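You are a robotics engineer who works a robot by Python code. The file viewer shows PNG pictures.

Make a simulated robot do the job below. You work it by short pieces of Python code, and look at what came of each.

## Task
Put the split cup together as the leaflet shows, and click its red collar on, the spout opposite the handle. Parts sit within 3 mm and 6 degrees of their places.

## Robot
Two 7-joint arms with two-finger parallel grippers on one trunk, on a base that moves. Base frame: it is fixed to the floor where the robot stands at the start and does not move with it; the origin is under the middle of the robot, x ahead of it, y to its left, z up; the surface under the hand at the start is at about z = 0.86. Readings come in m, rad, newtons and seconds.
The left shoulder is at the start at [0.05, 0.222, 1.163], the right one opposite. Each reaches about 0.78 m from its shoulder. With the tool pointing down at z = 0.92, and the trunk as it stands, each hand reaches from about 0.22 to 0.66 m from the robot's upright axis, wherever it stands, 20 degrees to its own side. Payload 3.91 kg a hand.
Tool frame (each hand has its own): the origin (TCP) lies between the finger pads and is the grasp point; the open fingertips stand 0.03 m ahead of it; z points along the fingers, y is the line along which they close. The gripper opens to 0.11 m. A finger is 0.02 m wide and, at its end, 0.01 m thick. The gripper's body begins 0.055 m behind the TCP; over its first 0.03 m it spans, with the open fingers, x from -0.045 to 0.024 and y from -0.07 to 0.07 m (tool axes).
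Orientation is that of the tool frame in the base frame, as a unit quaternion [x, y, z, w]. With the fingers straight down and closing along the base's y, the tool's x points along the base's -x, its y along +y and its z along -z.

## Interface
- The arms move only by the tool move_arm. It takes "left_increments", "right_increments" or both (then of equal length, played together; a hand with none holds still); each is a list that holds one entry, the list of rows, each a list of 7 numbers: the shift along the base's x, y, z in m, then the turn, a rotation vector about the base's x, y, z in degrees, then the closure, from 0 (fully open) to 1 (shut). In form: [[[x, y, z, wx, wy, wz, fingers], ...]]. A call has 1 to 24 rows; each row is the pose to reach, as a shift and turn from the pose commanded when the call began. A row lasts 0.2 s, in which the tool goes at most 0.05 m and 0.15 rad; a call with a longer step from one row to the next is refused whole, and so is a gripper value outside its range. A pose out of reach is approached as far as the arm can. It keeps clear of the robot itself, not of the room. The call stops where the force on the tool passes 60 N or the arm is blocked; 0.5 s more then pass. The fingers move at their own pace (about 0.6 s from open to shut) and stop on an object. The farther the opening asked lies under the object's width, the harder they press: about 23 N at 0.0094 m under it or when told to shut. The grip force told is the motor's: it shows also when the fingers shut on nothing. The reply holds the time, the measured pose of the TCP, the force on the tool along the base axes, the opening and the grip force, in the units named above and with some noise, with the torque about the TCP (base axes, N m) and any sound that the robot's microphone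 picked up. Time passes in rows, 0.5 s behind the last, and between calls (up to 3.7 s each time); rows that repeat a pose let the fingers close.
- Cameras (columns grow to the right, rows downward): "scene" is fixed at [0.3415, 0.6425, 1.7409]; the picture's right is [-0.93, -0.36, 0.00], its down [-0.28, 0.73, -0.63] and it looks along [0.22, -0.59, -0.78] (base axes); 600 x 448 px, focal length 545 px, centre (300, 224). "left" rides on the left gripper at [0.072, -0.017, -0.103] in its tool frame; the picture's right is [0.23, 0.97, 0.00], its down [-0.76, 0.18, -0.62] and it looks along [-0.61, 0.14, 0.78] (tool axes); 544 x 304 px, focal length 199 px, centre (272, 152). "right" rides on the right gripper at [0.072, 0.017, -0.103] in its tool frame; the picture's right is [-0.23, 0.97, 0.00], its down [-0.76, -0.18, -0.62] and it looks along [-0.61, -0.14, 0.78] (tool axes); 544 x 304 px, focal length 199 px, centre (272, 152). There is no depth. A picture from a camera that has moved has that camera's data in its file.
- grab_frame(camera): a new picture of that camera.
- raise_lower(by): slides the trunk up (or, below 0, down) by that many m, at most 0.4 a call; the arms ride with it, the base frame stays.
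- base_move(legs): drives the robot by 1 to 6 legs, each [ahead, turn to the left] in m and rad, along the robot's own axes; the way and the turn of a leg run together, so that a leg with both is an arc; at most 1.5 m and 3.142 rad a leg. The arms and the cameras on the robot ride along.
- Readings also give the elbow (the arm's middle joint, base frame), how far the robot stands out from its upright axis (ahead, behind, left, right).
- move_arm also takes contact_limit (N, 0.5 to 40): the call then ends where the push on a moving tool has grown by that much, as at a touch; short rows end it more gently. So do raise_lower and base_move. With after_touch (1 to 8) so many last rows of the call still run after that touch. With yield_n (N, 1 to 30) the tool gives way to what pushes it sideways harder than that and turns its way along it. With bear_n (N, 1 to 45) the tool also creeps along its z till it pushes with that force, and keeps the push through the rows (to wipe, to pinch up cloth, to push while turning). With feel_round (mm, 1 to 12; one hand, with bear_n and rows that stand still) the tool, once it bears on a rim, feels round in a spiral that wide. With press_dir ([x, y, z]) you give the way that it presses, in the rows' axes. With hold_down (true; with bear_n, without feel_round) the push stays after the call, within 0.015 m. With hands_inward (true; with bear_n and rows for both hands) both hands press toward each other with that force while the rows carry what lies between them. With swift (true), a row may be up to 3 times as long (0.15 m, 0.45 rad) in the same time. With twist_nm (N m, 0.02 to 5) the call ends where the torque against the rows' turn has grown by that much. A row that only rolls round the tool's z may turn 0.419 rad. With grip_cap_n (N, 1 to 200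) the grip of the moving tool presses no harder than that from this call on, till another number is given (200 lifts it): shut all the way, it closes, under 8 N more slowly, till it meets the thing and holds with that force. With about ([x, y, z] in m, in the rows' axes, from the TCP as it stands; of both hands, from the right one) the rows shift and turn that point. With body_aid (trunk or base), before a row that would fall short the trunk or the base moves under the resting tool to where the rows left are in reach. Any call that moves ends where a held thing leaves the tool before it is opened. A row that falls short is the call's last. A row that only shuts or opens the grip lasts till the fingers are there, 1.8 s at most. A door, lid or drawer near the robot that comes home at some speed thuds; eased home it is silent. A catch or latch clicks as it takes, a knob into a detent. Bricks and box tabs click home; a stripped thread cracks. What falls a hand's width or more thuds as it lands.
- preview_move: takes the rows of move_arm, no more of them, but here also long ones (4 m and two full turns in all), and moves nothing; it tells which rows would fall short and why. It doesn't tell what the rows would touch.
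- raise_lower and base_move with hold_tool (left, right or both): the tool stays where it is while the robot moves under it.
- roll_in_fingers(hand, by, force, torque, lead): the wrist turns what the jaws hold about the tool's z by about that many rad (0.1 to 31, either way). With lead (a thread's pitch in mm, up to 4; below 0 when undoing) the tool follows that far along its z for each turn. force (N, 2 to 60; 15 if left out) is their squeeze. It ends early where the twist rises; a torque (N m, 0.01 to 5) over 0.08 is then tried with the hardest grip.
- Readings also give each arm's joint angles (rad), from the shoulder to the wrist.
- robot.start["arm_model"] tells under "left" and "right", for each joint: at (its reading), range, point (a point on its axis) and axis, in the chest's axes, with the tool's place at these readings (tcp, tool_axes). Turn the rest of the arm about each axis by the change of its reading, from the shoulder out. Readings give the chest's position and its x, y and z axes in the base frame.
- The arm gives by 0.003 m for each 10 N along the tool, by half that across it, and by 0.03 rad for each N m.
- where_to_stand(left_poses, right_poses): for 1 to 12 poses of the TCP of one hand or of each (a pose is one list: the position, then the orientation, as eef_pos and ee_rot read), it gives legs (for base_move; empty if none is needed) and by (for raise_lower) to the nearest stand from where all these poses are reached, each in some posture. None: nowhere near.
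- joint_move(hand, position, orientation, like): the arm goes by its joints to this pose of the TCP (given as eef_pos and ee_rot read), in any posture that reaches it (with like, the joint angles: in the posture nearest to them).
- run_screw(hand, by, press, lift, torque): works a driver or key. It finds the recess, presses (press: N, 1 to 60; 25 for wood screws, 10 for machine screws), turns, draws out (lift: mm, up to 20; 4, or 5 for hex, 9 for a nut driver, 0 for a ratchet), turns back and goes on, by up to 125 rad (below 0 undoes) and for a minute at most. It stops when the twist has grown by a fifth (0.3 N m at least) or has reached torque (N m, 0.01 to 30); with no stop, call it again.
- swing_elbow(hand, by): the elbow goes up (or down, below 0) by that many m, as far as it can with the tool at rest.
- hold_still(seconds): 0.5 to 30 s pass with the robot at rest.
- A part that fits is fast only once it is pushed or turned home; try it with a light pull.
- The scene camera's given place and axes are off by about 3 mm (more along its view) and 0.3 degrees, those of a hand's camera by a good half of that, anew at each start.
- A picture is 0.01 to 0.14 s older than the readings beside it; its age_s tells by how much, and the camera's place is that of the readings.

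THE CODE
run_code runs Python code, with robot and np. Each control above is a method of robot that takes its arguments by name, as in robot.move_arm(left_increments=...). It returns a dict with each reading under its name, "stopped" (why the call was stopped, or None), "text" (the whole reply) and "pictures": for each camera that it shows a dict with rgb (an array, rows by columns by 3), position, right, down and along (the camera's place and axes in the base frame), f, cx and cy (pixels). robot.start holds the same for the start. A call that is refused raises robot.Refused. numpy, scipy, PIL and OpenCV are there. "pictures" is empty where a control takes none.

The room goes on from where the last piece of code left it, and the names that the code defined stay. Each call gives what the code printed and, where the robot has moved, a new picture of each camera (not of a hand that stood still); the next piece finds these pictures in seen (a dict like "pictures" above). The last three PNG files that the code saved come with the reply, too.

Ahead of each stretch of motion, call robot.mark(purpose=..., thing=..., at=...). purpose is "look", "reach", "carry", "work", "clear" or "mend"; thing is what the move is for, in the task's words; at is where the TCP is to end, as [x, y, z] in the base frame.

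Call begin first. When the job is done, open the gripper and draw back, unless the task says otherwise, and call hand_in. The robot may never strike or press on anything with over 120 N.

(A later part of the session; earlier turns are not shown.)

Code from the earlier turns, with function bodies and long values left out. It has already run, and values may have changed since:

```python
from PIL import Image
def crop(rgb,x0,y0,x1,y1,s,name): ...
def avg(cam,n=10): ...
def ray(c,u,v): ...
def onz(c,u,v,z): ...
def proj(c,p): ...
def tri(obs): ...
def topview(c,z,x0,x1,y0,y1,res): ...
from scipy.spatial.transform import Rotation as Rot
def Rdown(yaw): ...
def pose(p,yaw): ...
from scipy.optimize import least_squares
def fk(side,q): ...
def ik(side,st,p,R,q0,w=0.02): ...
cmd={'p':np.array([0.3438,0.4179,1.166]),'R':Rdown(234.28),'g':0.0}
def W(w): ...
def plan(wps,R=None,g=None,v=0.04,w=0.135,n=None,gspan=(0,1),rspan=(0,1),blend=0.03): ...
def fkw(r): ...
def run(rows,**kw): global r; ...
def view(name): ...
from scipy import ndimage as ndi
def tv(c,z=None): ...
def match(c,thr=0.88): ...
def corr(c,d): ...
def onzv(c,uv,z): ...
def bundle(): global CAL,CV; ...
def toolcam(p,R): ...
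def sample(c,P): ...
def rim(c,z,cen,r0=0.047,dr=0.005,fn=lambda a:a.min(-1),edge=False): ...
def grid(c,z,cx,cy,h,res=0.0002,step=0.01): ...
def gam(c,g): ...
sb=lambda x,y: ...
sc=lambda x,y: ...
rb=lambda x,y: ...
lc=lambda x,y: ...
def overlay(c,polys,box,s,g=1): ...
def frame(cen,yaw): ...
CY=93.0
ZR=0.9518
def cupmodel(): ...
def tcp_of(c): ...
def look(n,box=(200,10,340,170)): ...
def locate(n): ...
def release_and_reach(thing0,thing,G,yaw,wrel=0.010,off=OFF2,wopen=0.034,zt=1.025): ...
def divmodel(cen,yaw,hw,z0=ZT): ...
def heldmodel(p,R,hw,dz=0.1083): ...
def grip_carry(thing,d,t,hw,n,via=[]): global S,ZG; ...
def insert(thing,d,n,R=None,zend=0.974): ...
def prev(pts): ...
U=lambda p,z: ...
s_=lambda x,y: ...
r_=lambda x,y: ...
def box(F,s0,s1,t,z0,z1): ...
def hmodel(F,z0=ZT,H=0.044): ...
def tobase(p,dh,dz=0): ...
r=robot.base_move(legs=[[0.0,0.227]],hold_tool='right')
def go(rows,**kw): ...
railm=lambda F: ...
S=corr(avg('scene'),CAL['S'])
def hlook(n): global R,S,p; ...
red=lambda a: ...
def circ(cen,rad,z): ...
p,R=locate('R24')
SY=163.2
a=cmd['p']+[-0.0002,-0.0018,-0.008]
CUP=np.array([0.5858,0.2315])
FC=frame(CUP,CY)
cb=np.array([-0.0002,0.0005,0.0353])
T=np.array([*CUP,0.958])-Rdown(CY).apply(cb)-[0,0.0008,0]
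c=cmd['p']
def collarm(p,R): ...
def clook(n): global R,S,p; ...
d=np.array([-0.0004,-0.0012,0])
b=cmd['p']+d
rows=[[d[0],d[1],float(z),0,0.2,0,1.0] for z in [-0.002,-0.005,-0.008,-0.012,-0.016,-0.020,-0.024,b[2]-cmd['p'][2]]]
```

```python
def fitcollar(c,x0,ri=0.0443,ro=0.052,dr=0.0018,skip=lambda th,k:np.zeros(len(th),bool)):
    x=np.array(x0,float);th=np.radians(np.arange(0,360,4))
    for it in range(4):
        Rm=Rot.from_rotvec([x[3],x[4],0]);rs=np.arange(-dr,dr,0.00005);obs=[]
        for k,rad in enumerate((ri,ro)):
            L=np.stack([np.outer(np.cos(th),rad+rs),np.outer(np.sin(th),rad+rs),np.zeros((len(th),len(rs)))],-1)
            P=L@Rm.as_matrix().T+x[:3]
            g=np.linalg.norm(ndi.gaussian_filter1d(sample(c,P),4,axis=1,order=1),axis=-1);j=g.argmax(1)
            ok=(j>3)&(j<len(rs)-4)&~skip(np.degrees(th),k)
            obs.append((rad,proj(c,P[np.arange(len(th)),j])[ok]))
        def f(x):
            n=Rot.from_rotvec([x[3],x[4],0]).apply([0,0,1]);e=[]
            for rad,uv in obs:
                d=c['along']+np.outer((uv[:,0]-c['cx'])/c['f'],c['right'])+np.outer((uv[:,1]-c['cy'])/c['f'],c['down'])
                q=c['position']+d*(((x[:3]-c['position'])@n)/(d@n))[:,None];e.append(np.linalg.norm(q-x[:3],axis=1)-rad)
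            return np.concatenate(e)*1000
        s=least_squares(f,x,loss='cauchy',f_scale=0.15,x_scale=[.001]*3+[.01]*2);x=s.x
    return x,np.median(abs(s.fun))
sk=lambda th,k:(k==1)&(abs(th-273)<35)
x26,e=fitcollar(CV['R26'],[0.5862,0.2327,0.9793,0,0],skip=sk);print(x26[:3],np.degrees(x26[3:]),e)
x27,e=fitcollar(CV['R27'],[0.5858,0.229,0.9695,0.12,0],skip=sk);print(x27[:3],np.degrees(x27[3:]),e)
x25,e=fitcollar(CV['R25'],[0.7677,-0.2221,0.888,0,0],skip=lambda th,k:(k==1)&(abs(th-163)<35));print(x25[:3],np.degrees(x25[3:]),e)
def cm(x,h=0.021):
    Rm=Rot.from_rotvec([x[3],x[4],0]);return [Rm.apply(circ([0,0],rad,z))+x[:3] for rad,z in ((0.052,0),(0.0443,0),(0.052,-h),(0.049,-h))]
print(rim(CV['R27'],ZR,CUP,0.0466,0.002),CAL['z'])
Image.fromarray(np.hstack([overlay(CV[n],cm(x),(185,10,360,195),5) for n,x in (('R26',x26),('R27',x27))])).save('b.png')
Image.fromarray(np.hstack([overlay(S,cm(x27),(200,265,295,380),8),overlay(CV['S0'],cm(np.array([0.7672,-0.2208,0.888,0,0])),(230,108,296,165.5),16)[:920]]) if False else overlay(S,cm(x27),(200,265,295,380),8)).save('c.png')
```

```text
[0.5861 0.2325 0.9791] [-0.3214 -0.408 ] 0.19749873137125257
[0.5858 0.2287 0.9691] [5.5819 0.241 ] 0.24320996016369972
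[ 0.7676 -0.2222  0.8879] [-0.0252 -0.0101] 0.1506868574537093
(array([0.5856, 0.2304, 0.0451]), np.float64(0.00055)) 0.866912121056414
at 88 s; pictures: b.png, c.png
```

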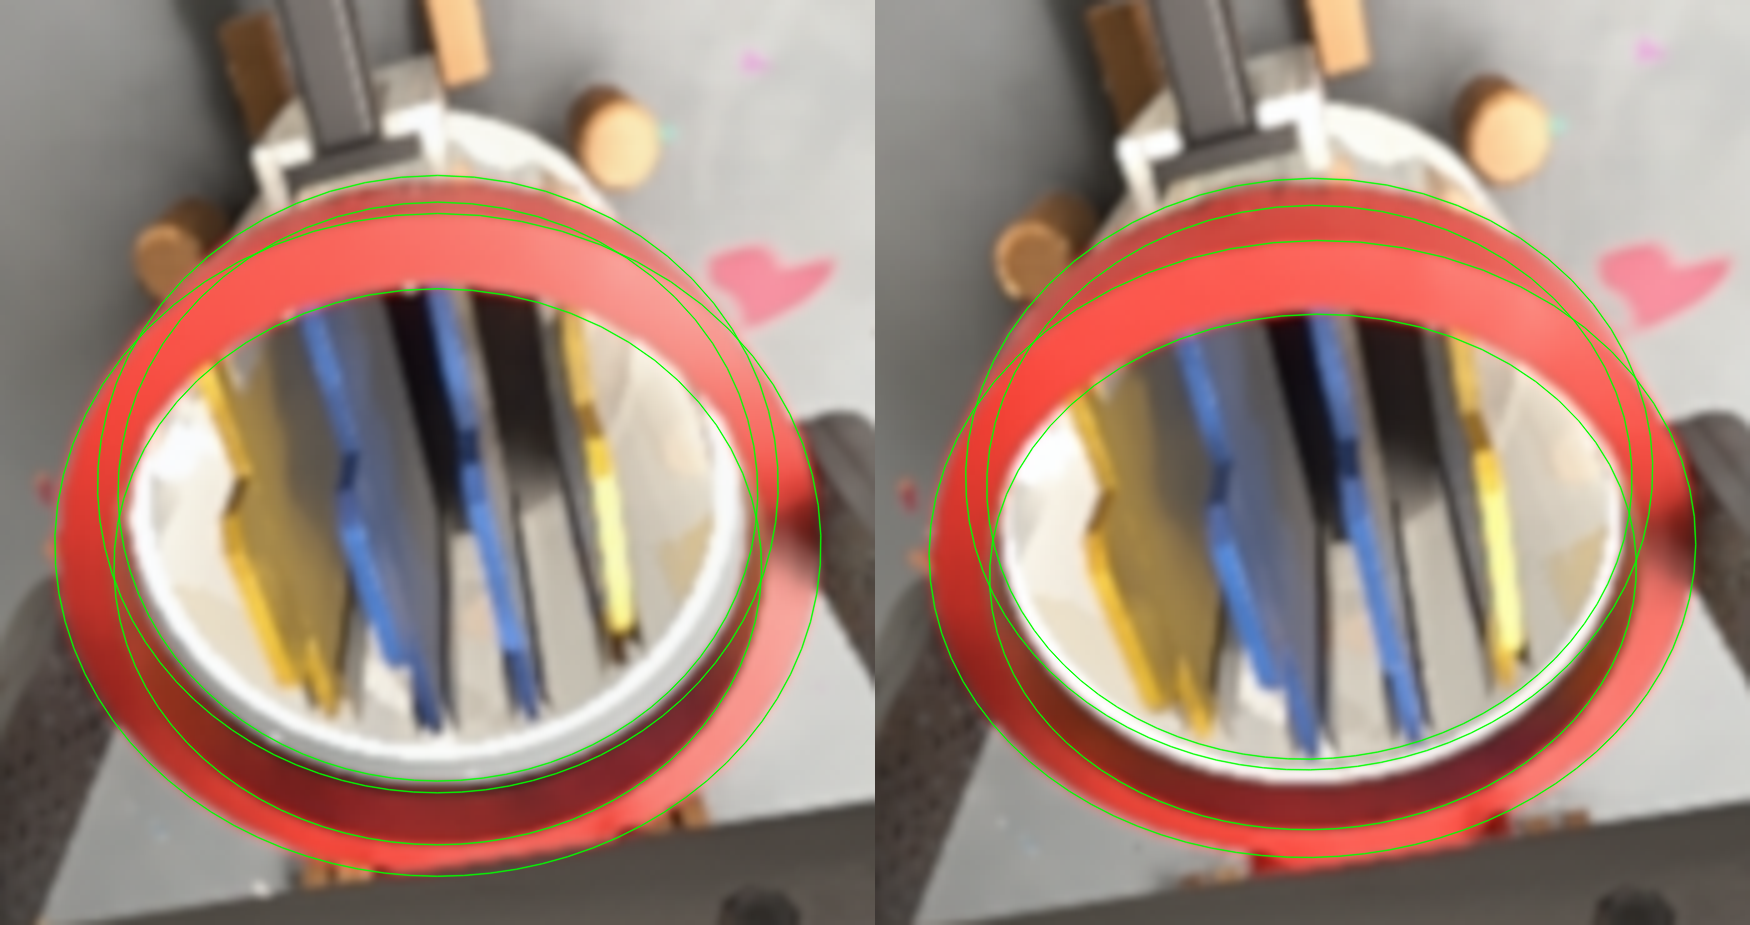

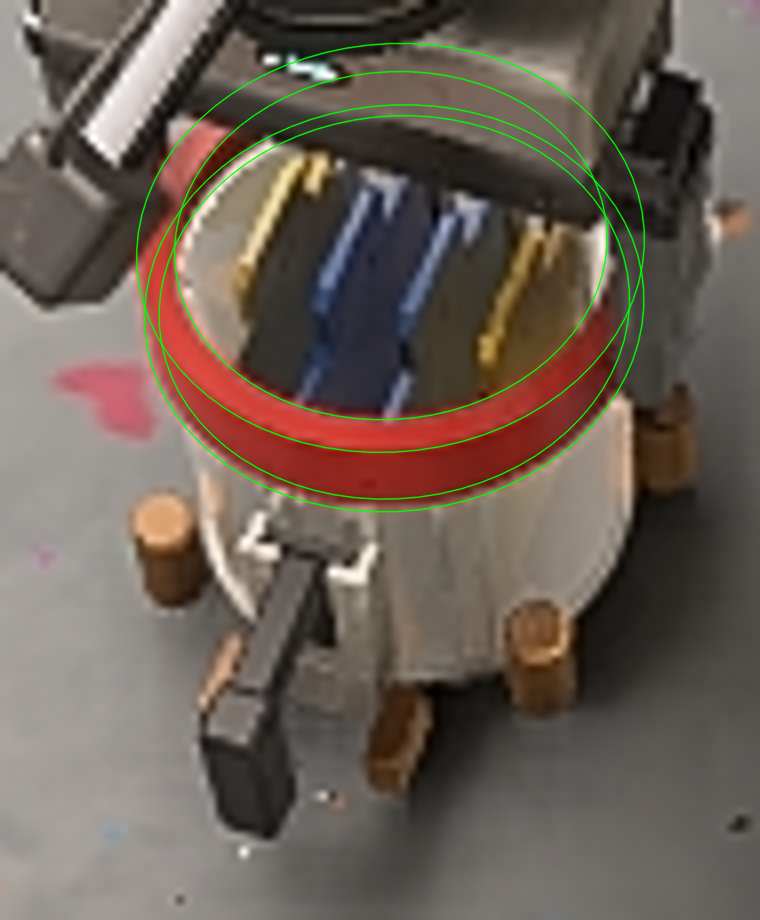

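```python
ax=np.array([np.cos(np.radians(3)),np.sin(np.radians(3)),0]);arm=np.array([0,0,0.031])
rows=[]
for dy,dz,th in [(0.001,0.001,0),(0.002,0.001,0),(0.002,0.0005,-0.5),(0.002,0,-1.5),(0.0018,-0.0005,-3),(0.0015,-0.001,-4.5),(0.0012,-0.002,-5.6)]:
    rv=ax*th;d=Rot.from_rotvec(np.radians(rv)).apply(arm)-arm+[-0.0001,dy,dz];rows.append([*map(float,d),*map(float,rv),1.0])
robot.mark(purpose='mend',thing='red collar',at=(cmd['p']+rows[-1][:3]).tolist())
go(rows,contact_limit=8)
def cfit(n,x0):
    global p,R,S,xc
    p,R=locate(n);x0=np.r_[p+R.apply([-0.0015,0.0005,0.0143]),x0]
    xc,e=fitcollar(CV[n],x0,skip=sk);print('collar top',xc[:3],np.degrees(xc[3:]),e)
    S=corr(avg('scene'),CAL['S'])
    Image.fromarray(np.hstack([overlay(CV[n],m,(185,10,360,195),5) for m in ([],cm(xc))])).save('b.png')
    Image.fromarray(np.hstack([overlay(S,m,(200,265,295,380),8) for m in ([],cm(xc))])).save('c.png')
cfit('R28',[0,0])
```

```text
rows 7 t 89.8 stopped None 
 cmd [0.5846 0.2339 0.9808] meas [0.5826, 0.2335, 0.9819] fk [0.5834 0.233  0.9811] 
 rot err [ 0.25 -0.21 -0.06] [ 0.19 -0.16 -0.18] F [1.6, 1.0, -0.4] T [0.05, -0.02, -0.02] w 0.1031 23.0 
 q [0.18, 1.773, -0.284, 2.08, -1.443, 1.482, 0.003] elbow [0.5792, -0.0332, 1.2217] chest [0.0802, 0.1121, 1.1634]
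 >> right joints allow a turn about the tool's z of: [2.967, -2.967]
R28 4 tcp [0.584  0.2343 0.9814] off [-0.0006  0.0004  0.0005] [ 0.11 -0.15 -0.2 ]
collar top [0.5847 0.2313 0.9673] [0.293  0.2782] 0.23315484289795907
at 90 s; pictures: scene, right, b.png, c.png
```

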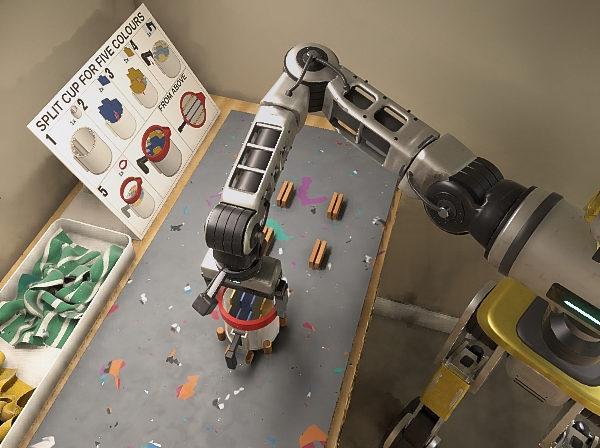

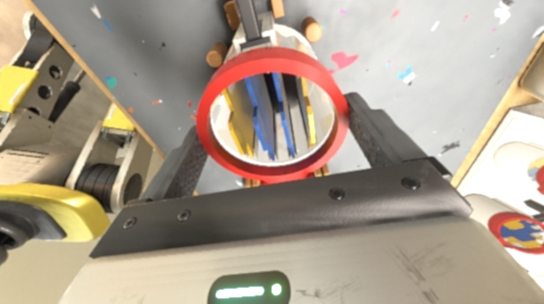

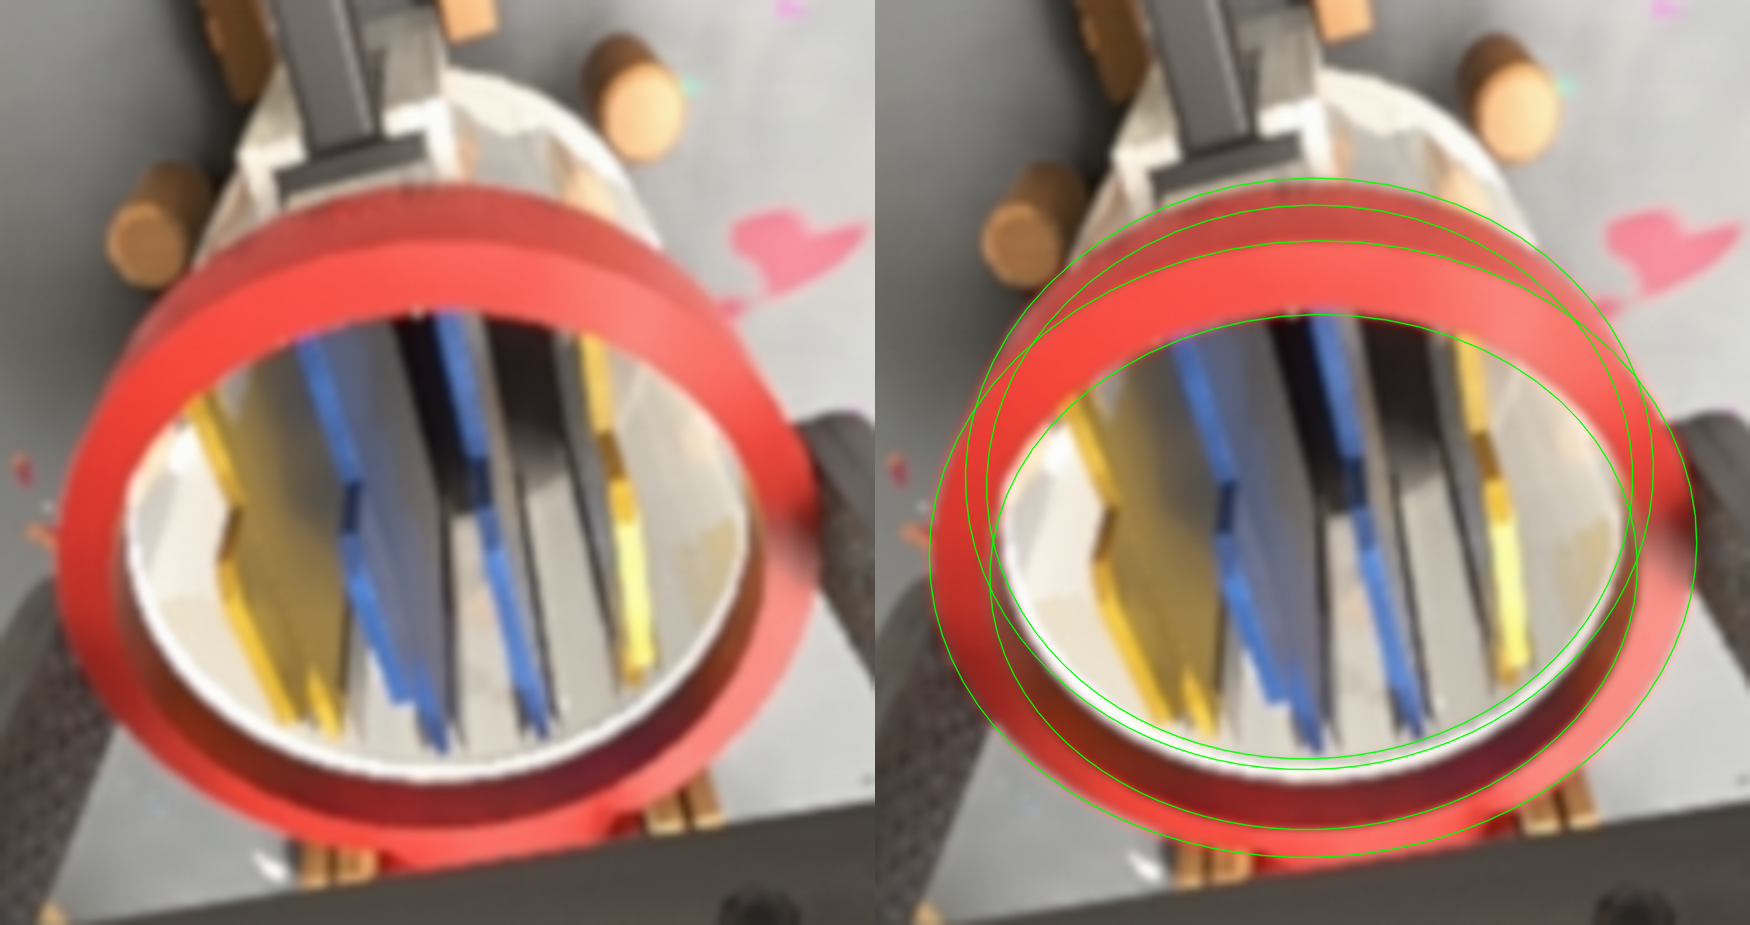

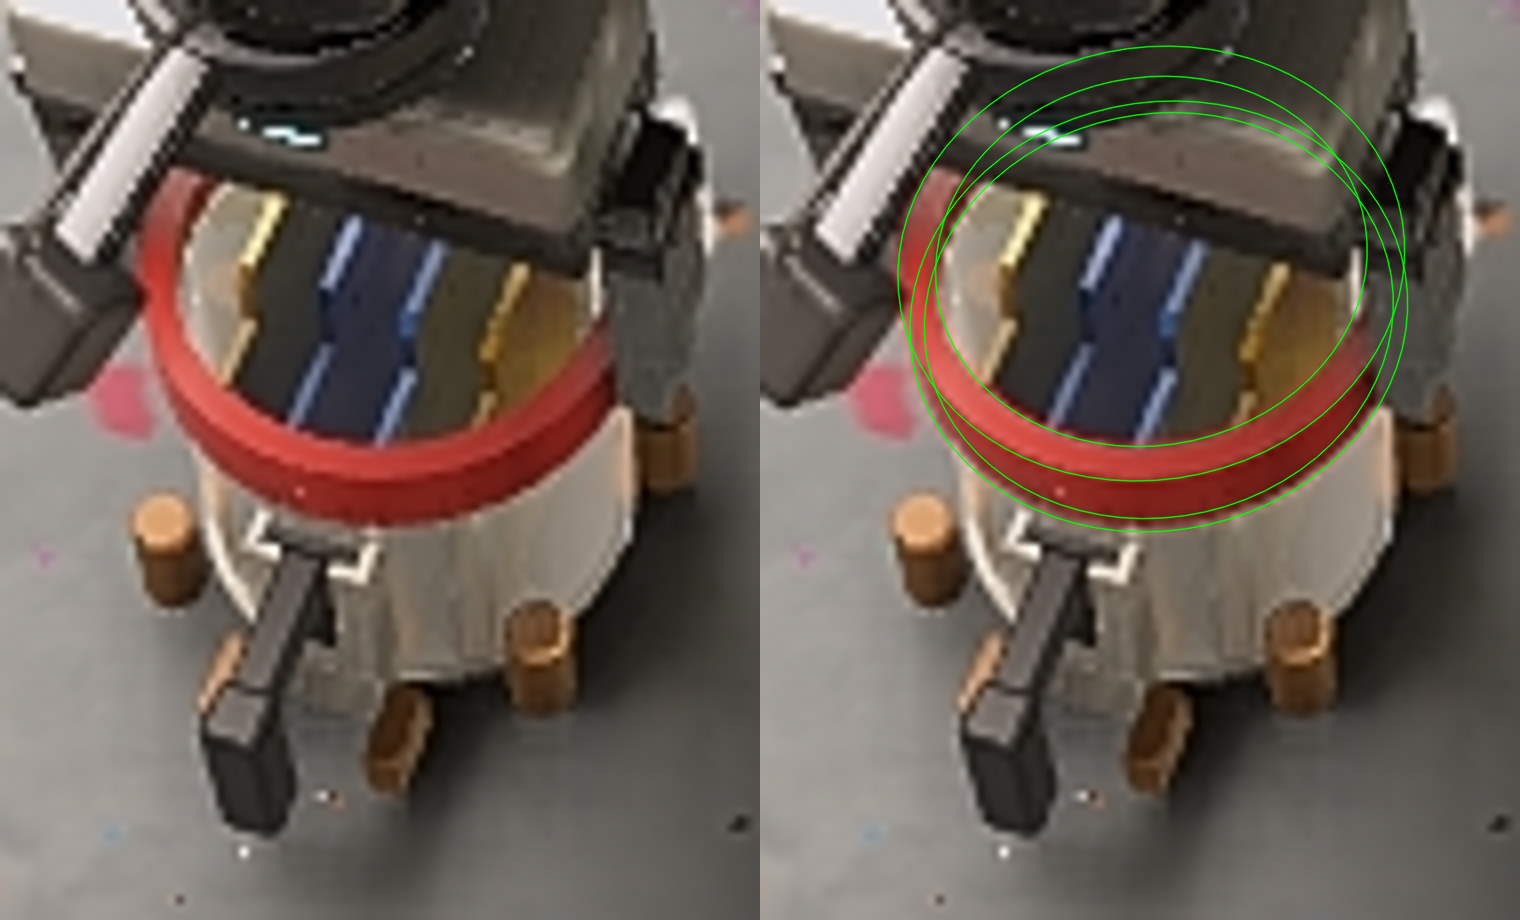

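```python
c=cmd['p'].copy()
rows=[[0.0008,0.0,float(z),0,0,0,1.0] for z in [-0.003,-0.006,-0.009,-0.011,-0.013,-0.015,-0.017,-0.019,-0.021,-0.023]]
robot.mark(purpose='work',thing='red collar',at=(c+[0.0008,0,-0.013]).tolist())
go(rows,contact_limit=28)
if r['stopped']:cmd['p']=np.array([c[0]+0.0008,c[1],fkw(r)[0][2]])
cfit('R29',[0,0])
```

```text
rows 10 t 92.1 stopped None 
 cmd [0.5854 0.2339 0.9578] meas [0.5846, 0.2337, 0.9701] fk [0.5834 0.2344 0.9696] 
 rot err [ 0.26 -0.38 -0.13] [ 0.32 -0.37 -0.09] F [-1.6, -1.1, 23.3] T [-0.09, 0.05, 0.01] w 0.1038 23.3 
 q [0.155, 1.744, -0.288, 2.072, -1.482, 1.468, 0.005] elbow [0.5786, -0.0338, 1.2128] chest [0.0779, 0.1119, 1.1638]
 >> right joints allow a turn about the tool's z of: [2.967, -2.967]
 >> heard: snap
R29 1 tcp [0.5847 0.2354 0.9703] off [-0.0007  0.0015  0.0125] [ 0.29 -0.31 -0.07]
collar top [0.5859 0.2342 0.9551] [-1.4439  0.4559] 0.5010843506112126
at 92 s; pictures: scene, right, b.png, c.png
```

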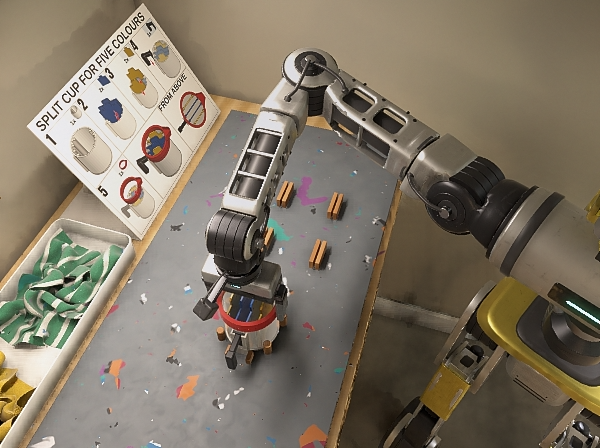

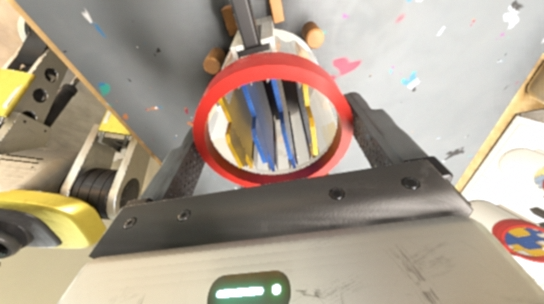

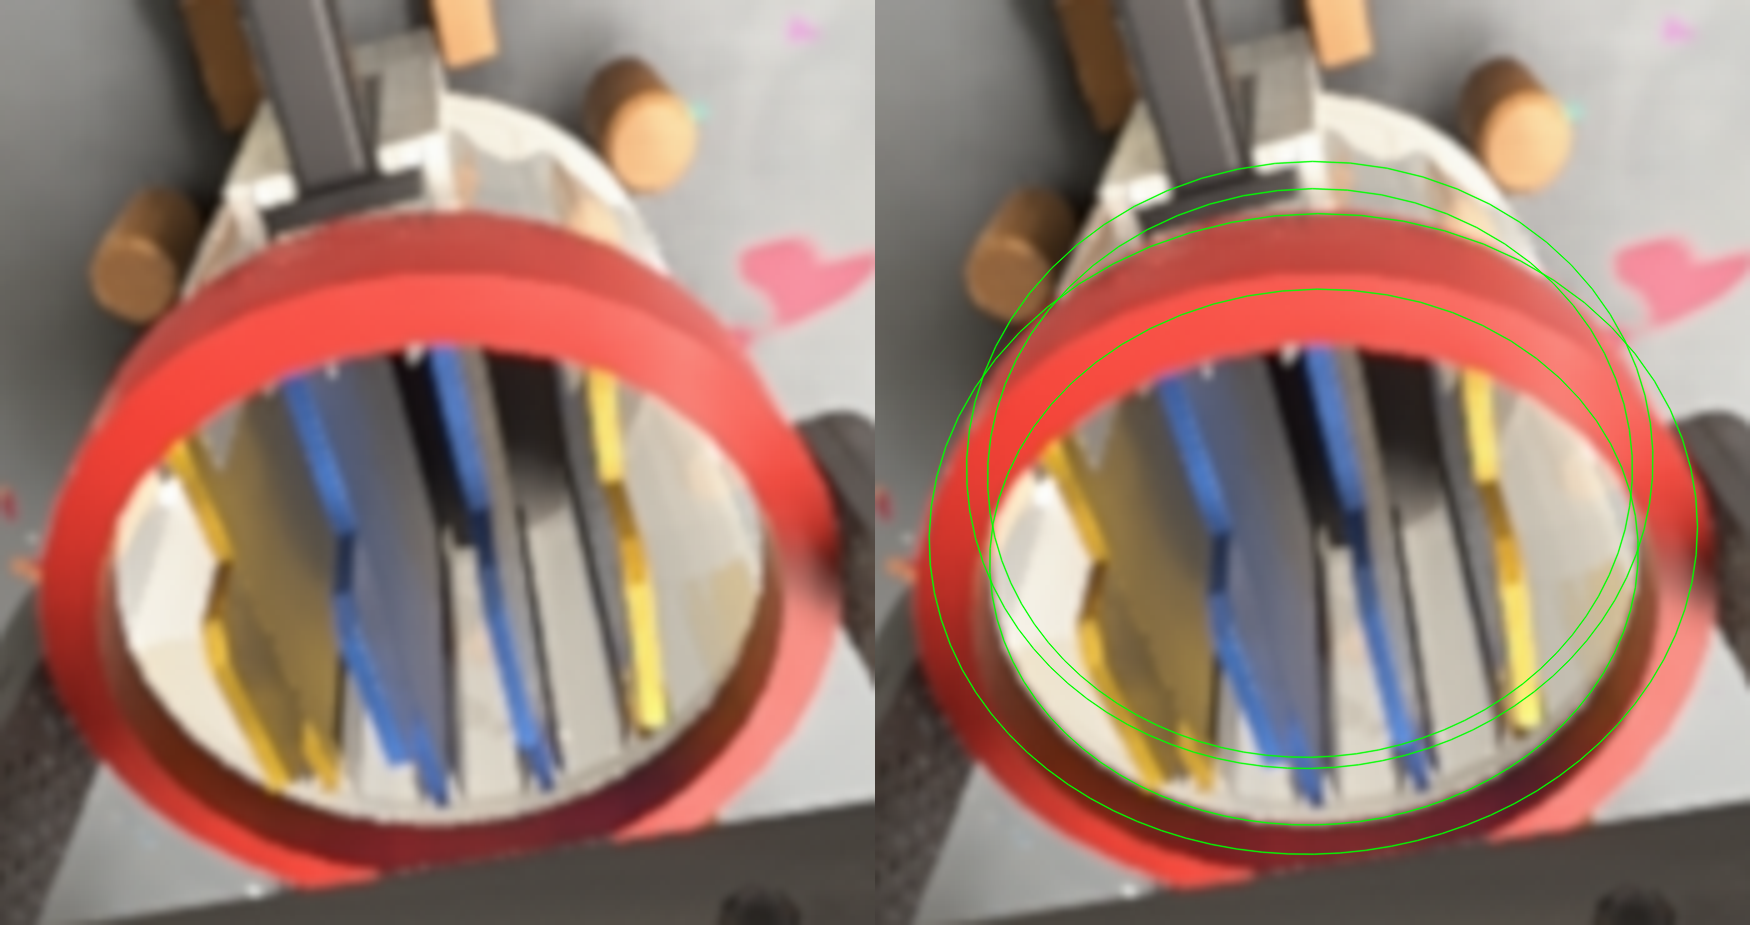

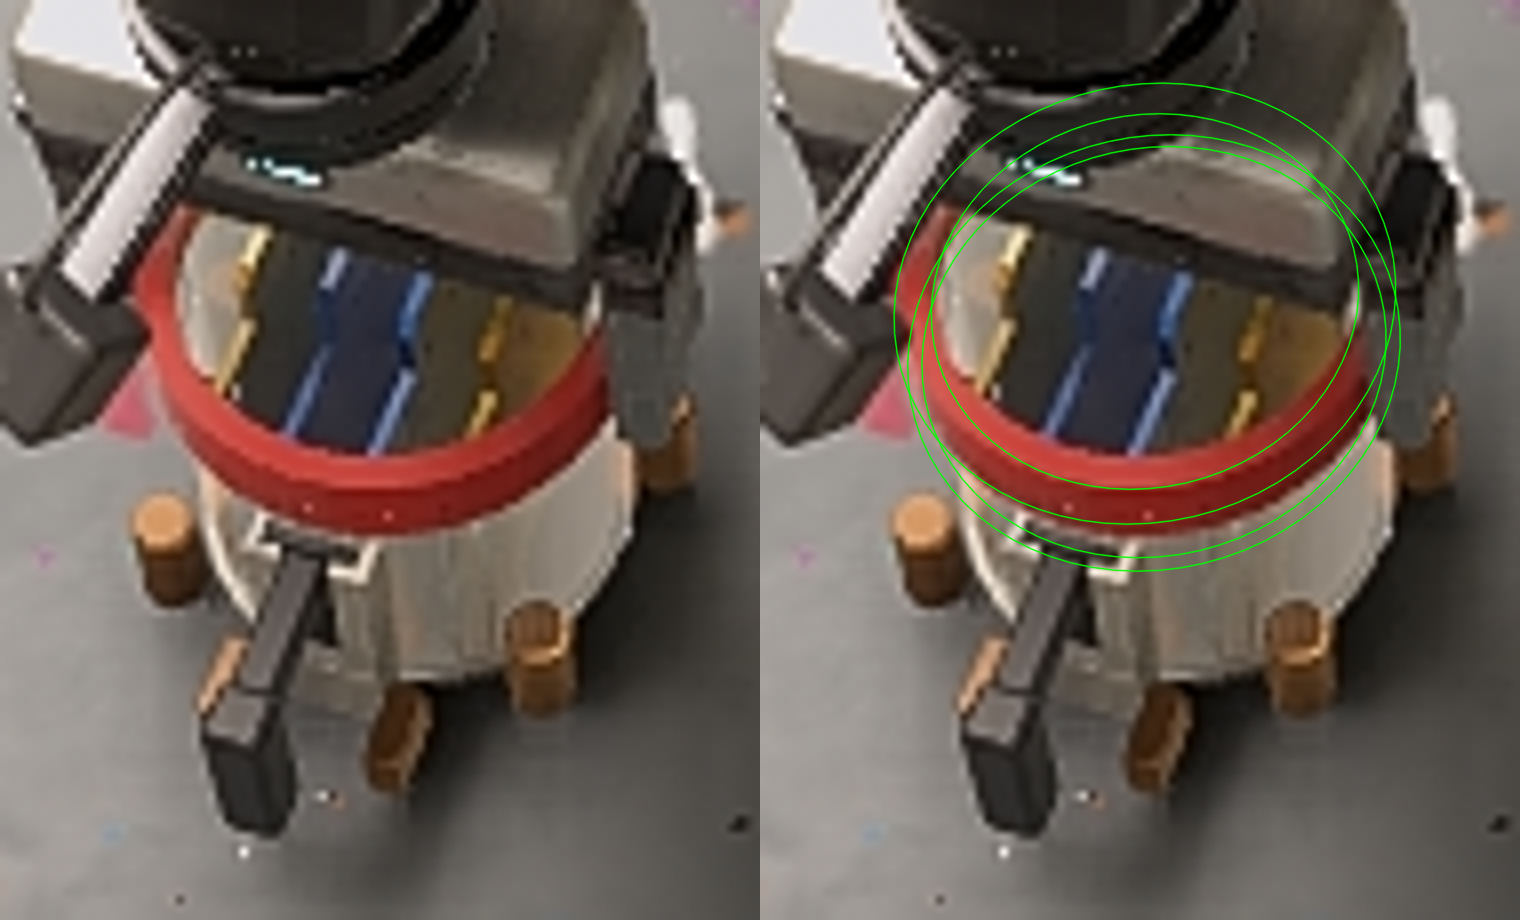

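```python
sk2=lambda th,k:(abs(th-273)<(50 if k else 32))
xc,e=fitcollar(CV['R29'],[0.5856,0.232,0.9625,0,0],skip=sk2);print(xc[:3],np.degrees(xc[3:]),e)
m=cm(xc)[:3]+[circ(xc,0.0443,ZR)]
Image.fromarray(overlay(CV['R29'],m,(185,30,360,195),8)).save('b.png')
Image.fromarray(overlay(S,m,(200,265,295,380),8)).save('c.png')
Image.fromarray(np.vstack([overlay(CV['R25'],mm,(195,110,350,190),9,0.6) for mm in ([],[circ(x25,0.0443,x25[2]-dz) for dz in (0,0.01)]+[circ(x25,0.049,x25[2]-0.021)])])).save('a.png')
```

```text
[0.5856 0.2323 0.9651] [0.1329 0.2493] 0.20417922203192634
at 92 s; pictures: b.png, c.png, a.png
```

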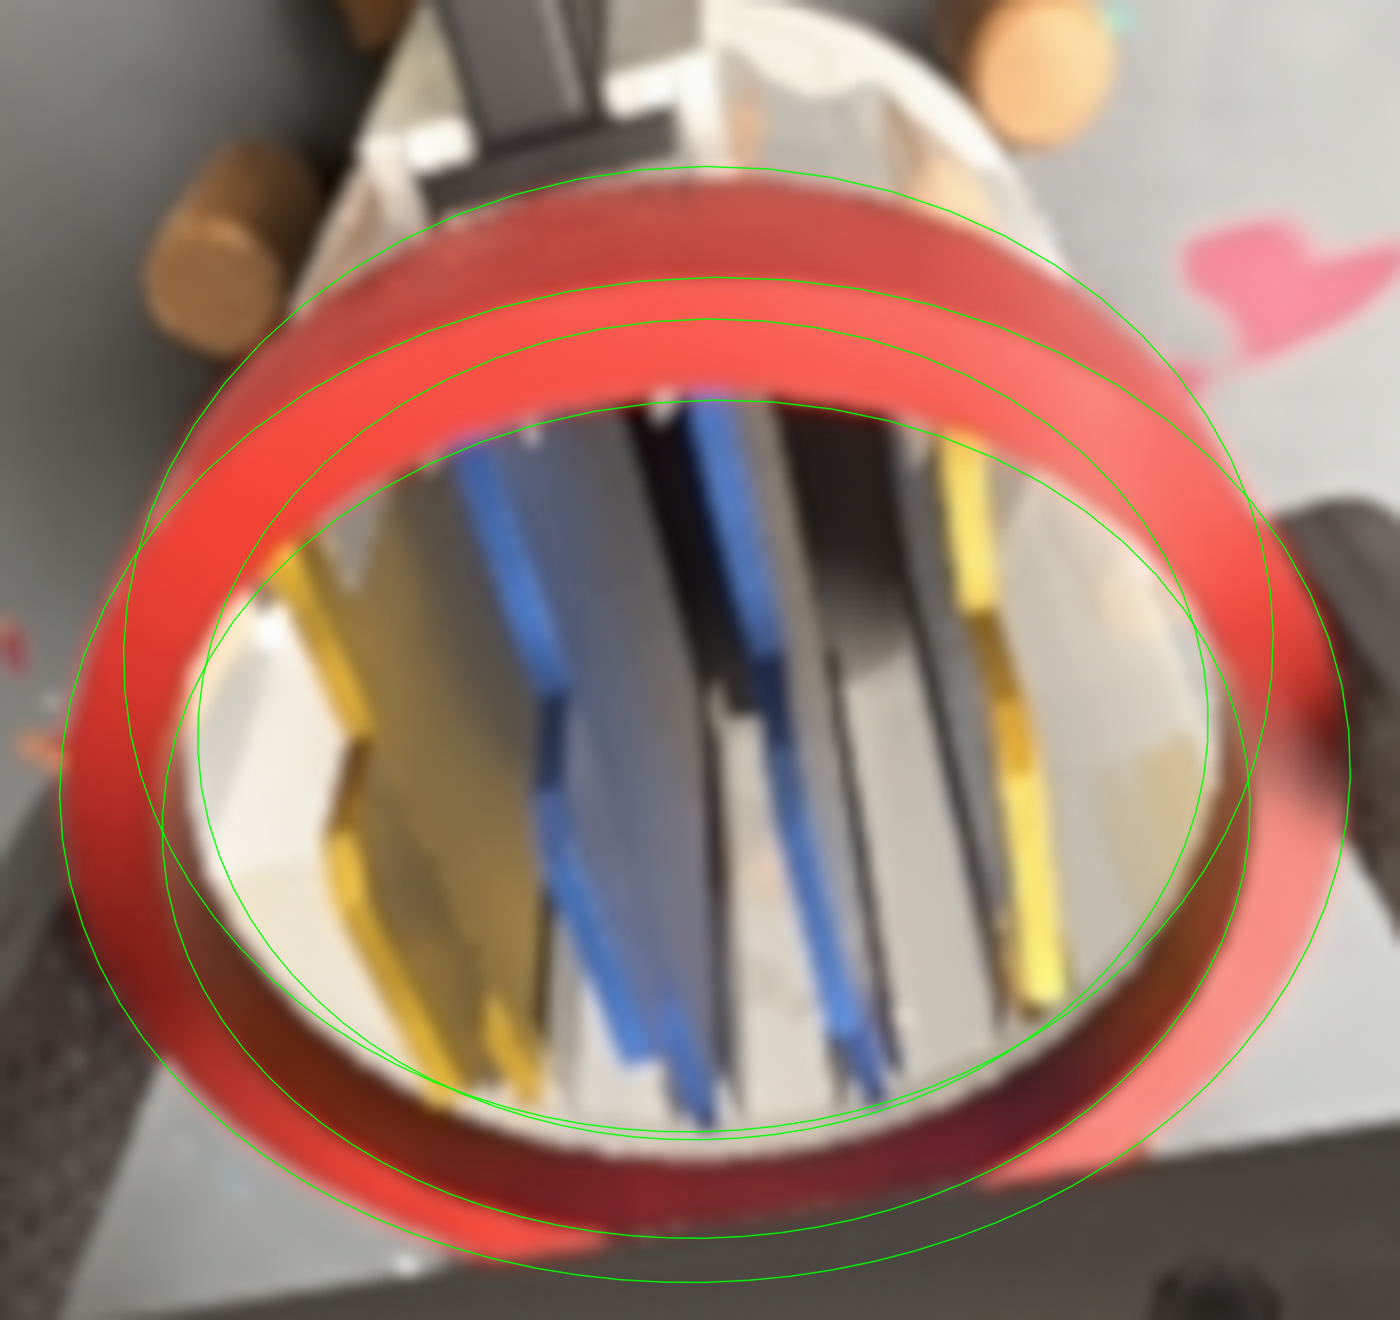

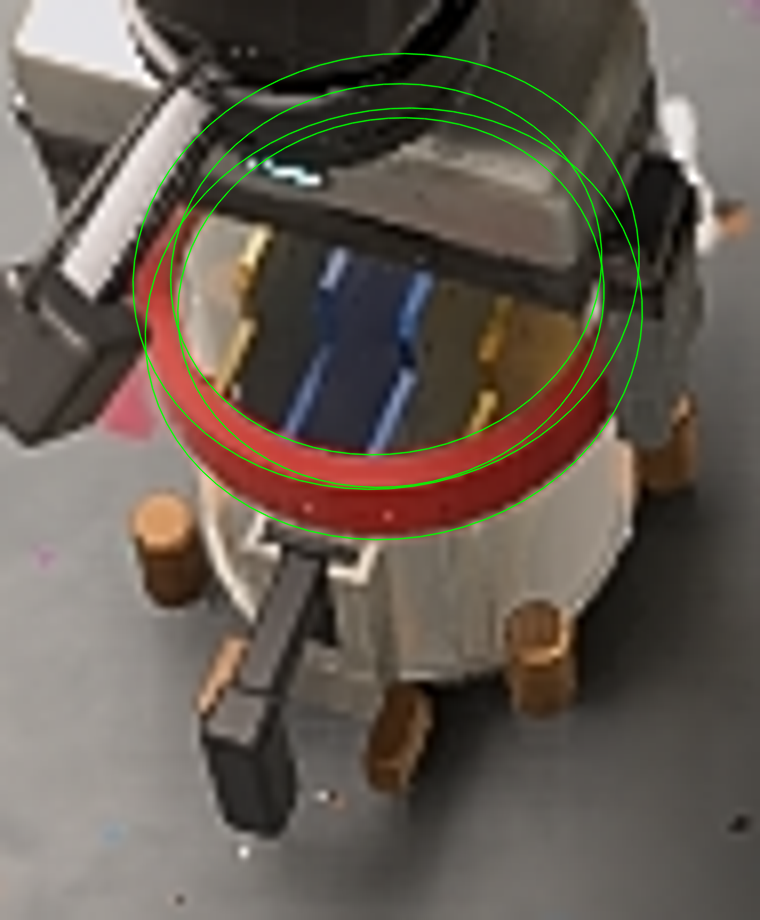

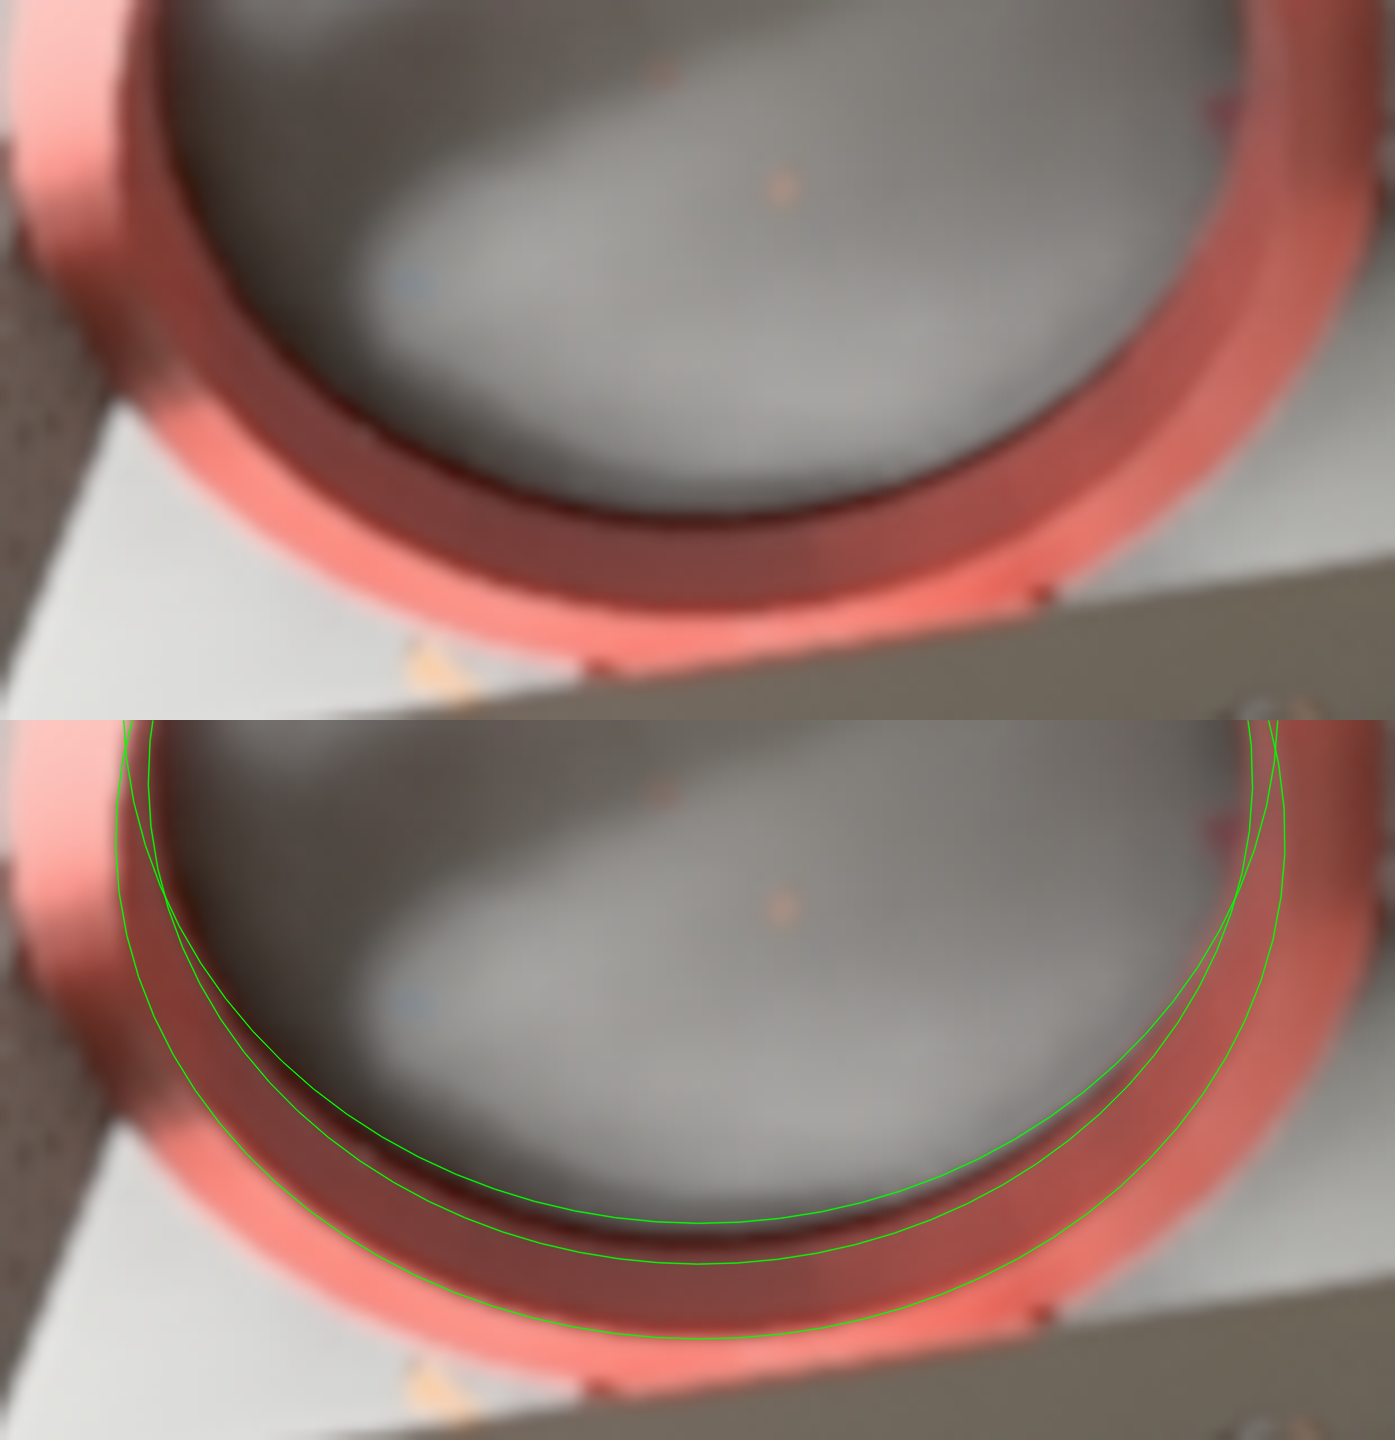

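```python
S29=S
c=cmd['p'].copy();b=np.array([c[0],c[1],0.9735])
robot.mark(purpose='work',thing='red collar',at=b.tolist())
rows=plan([b],n=4)
run(rows)
p,R=locate('R30');S=corr(avg('scene'),CAL['S'])
xc2,e=fitcollar(CV['R30'],[0.5856,0.232,0.9651+p[2]-0.9703,0,0],skip=sk2);print(xc2[:3],np.degrees(xc2[3:]),e)
Image.fromarray(np.hstack([overlay(CV[n],[],(185,10,360,195),5) for n in ('R29','R30')])).save('b.png')
Image.fromarray(np.hstack([overlay(s,railm(FC)+hmodel(frame(FC(0.0507,0,0),CY),0.889),(200,265,295,380),8) for s in (S29,S)])).save('c.png')
```

```text
rows 4 t 93.2 stopped None 
 cmd [0.5854 0.2339 0.9735] meas [0.5839, 0.2329, 0.973] fk [0.584  0.234  0.9719] 
 rot err [ 0.5 -0.3 -0.3] [ 0.42 -0.14 -0.11] F [1.1, 2.4, -4.0] T [0.17, -0.11, 0.01] w 0.1037 23.5 
 q [0.173, 1.766, -0.302, 2.08, -1.461, 1.459, 0.003] elbow [0.5808, -0.0351, 1.2158] chest [0.0804, 0.1129, 1.1626]
 >> right joints allow a turn about the tool's z of: [2.967, -2.967]
R30 1 tcp [0.5845 0.2344 0.9736] off [-0.001   0.0005  0.0001] [ 0.48 -0.19 -0.16]
[0.5854 0.2312 0.9685] [0.5732 0.5242] 0.2338102832996486
at 93 s; pictures: scene, right, b.png, c.png
```

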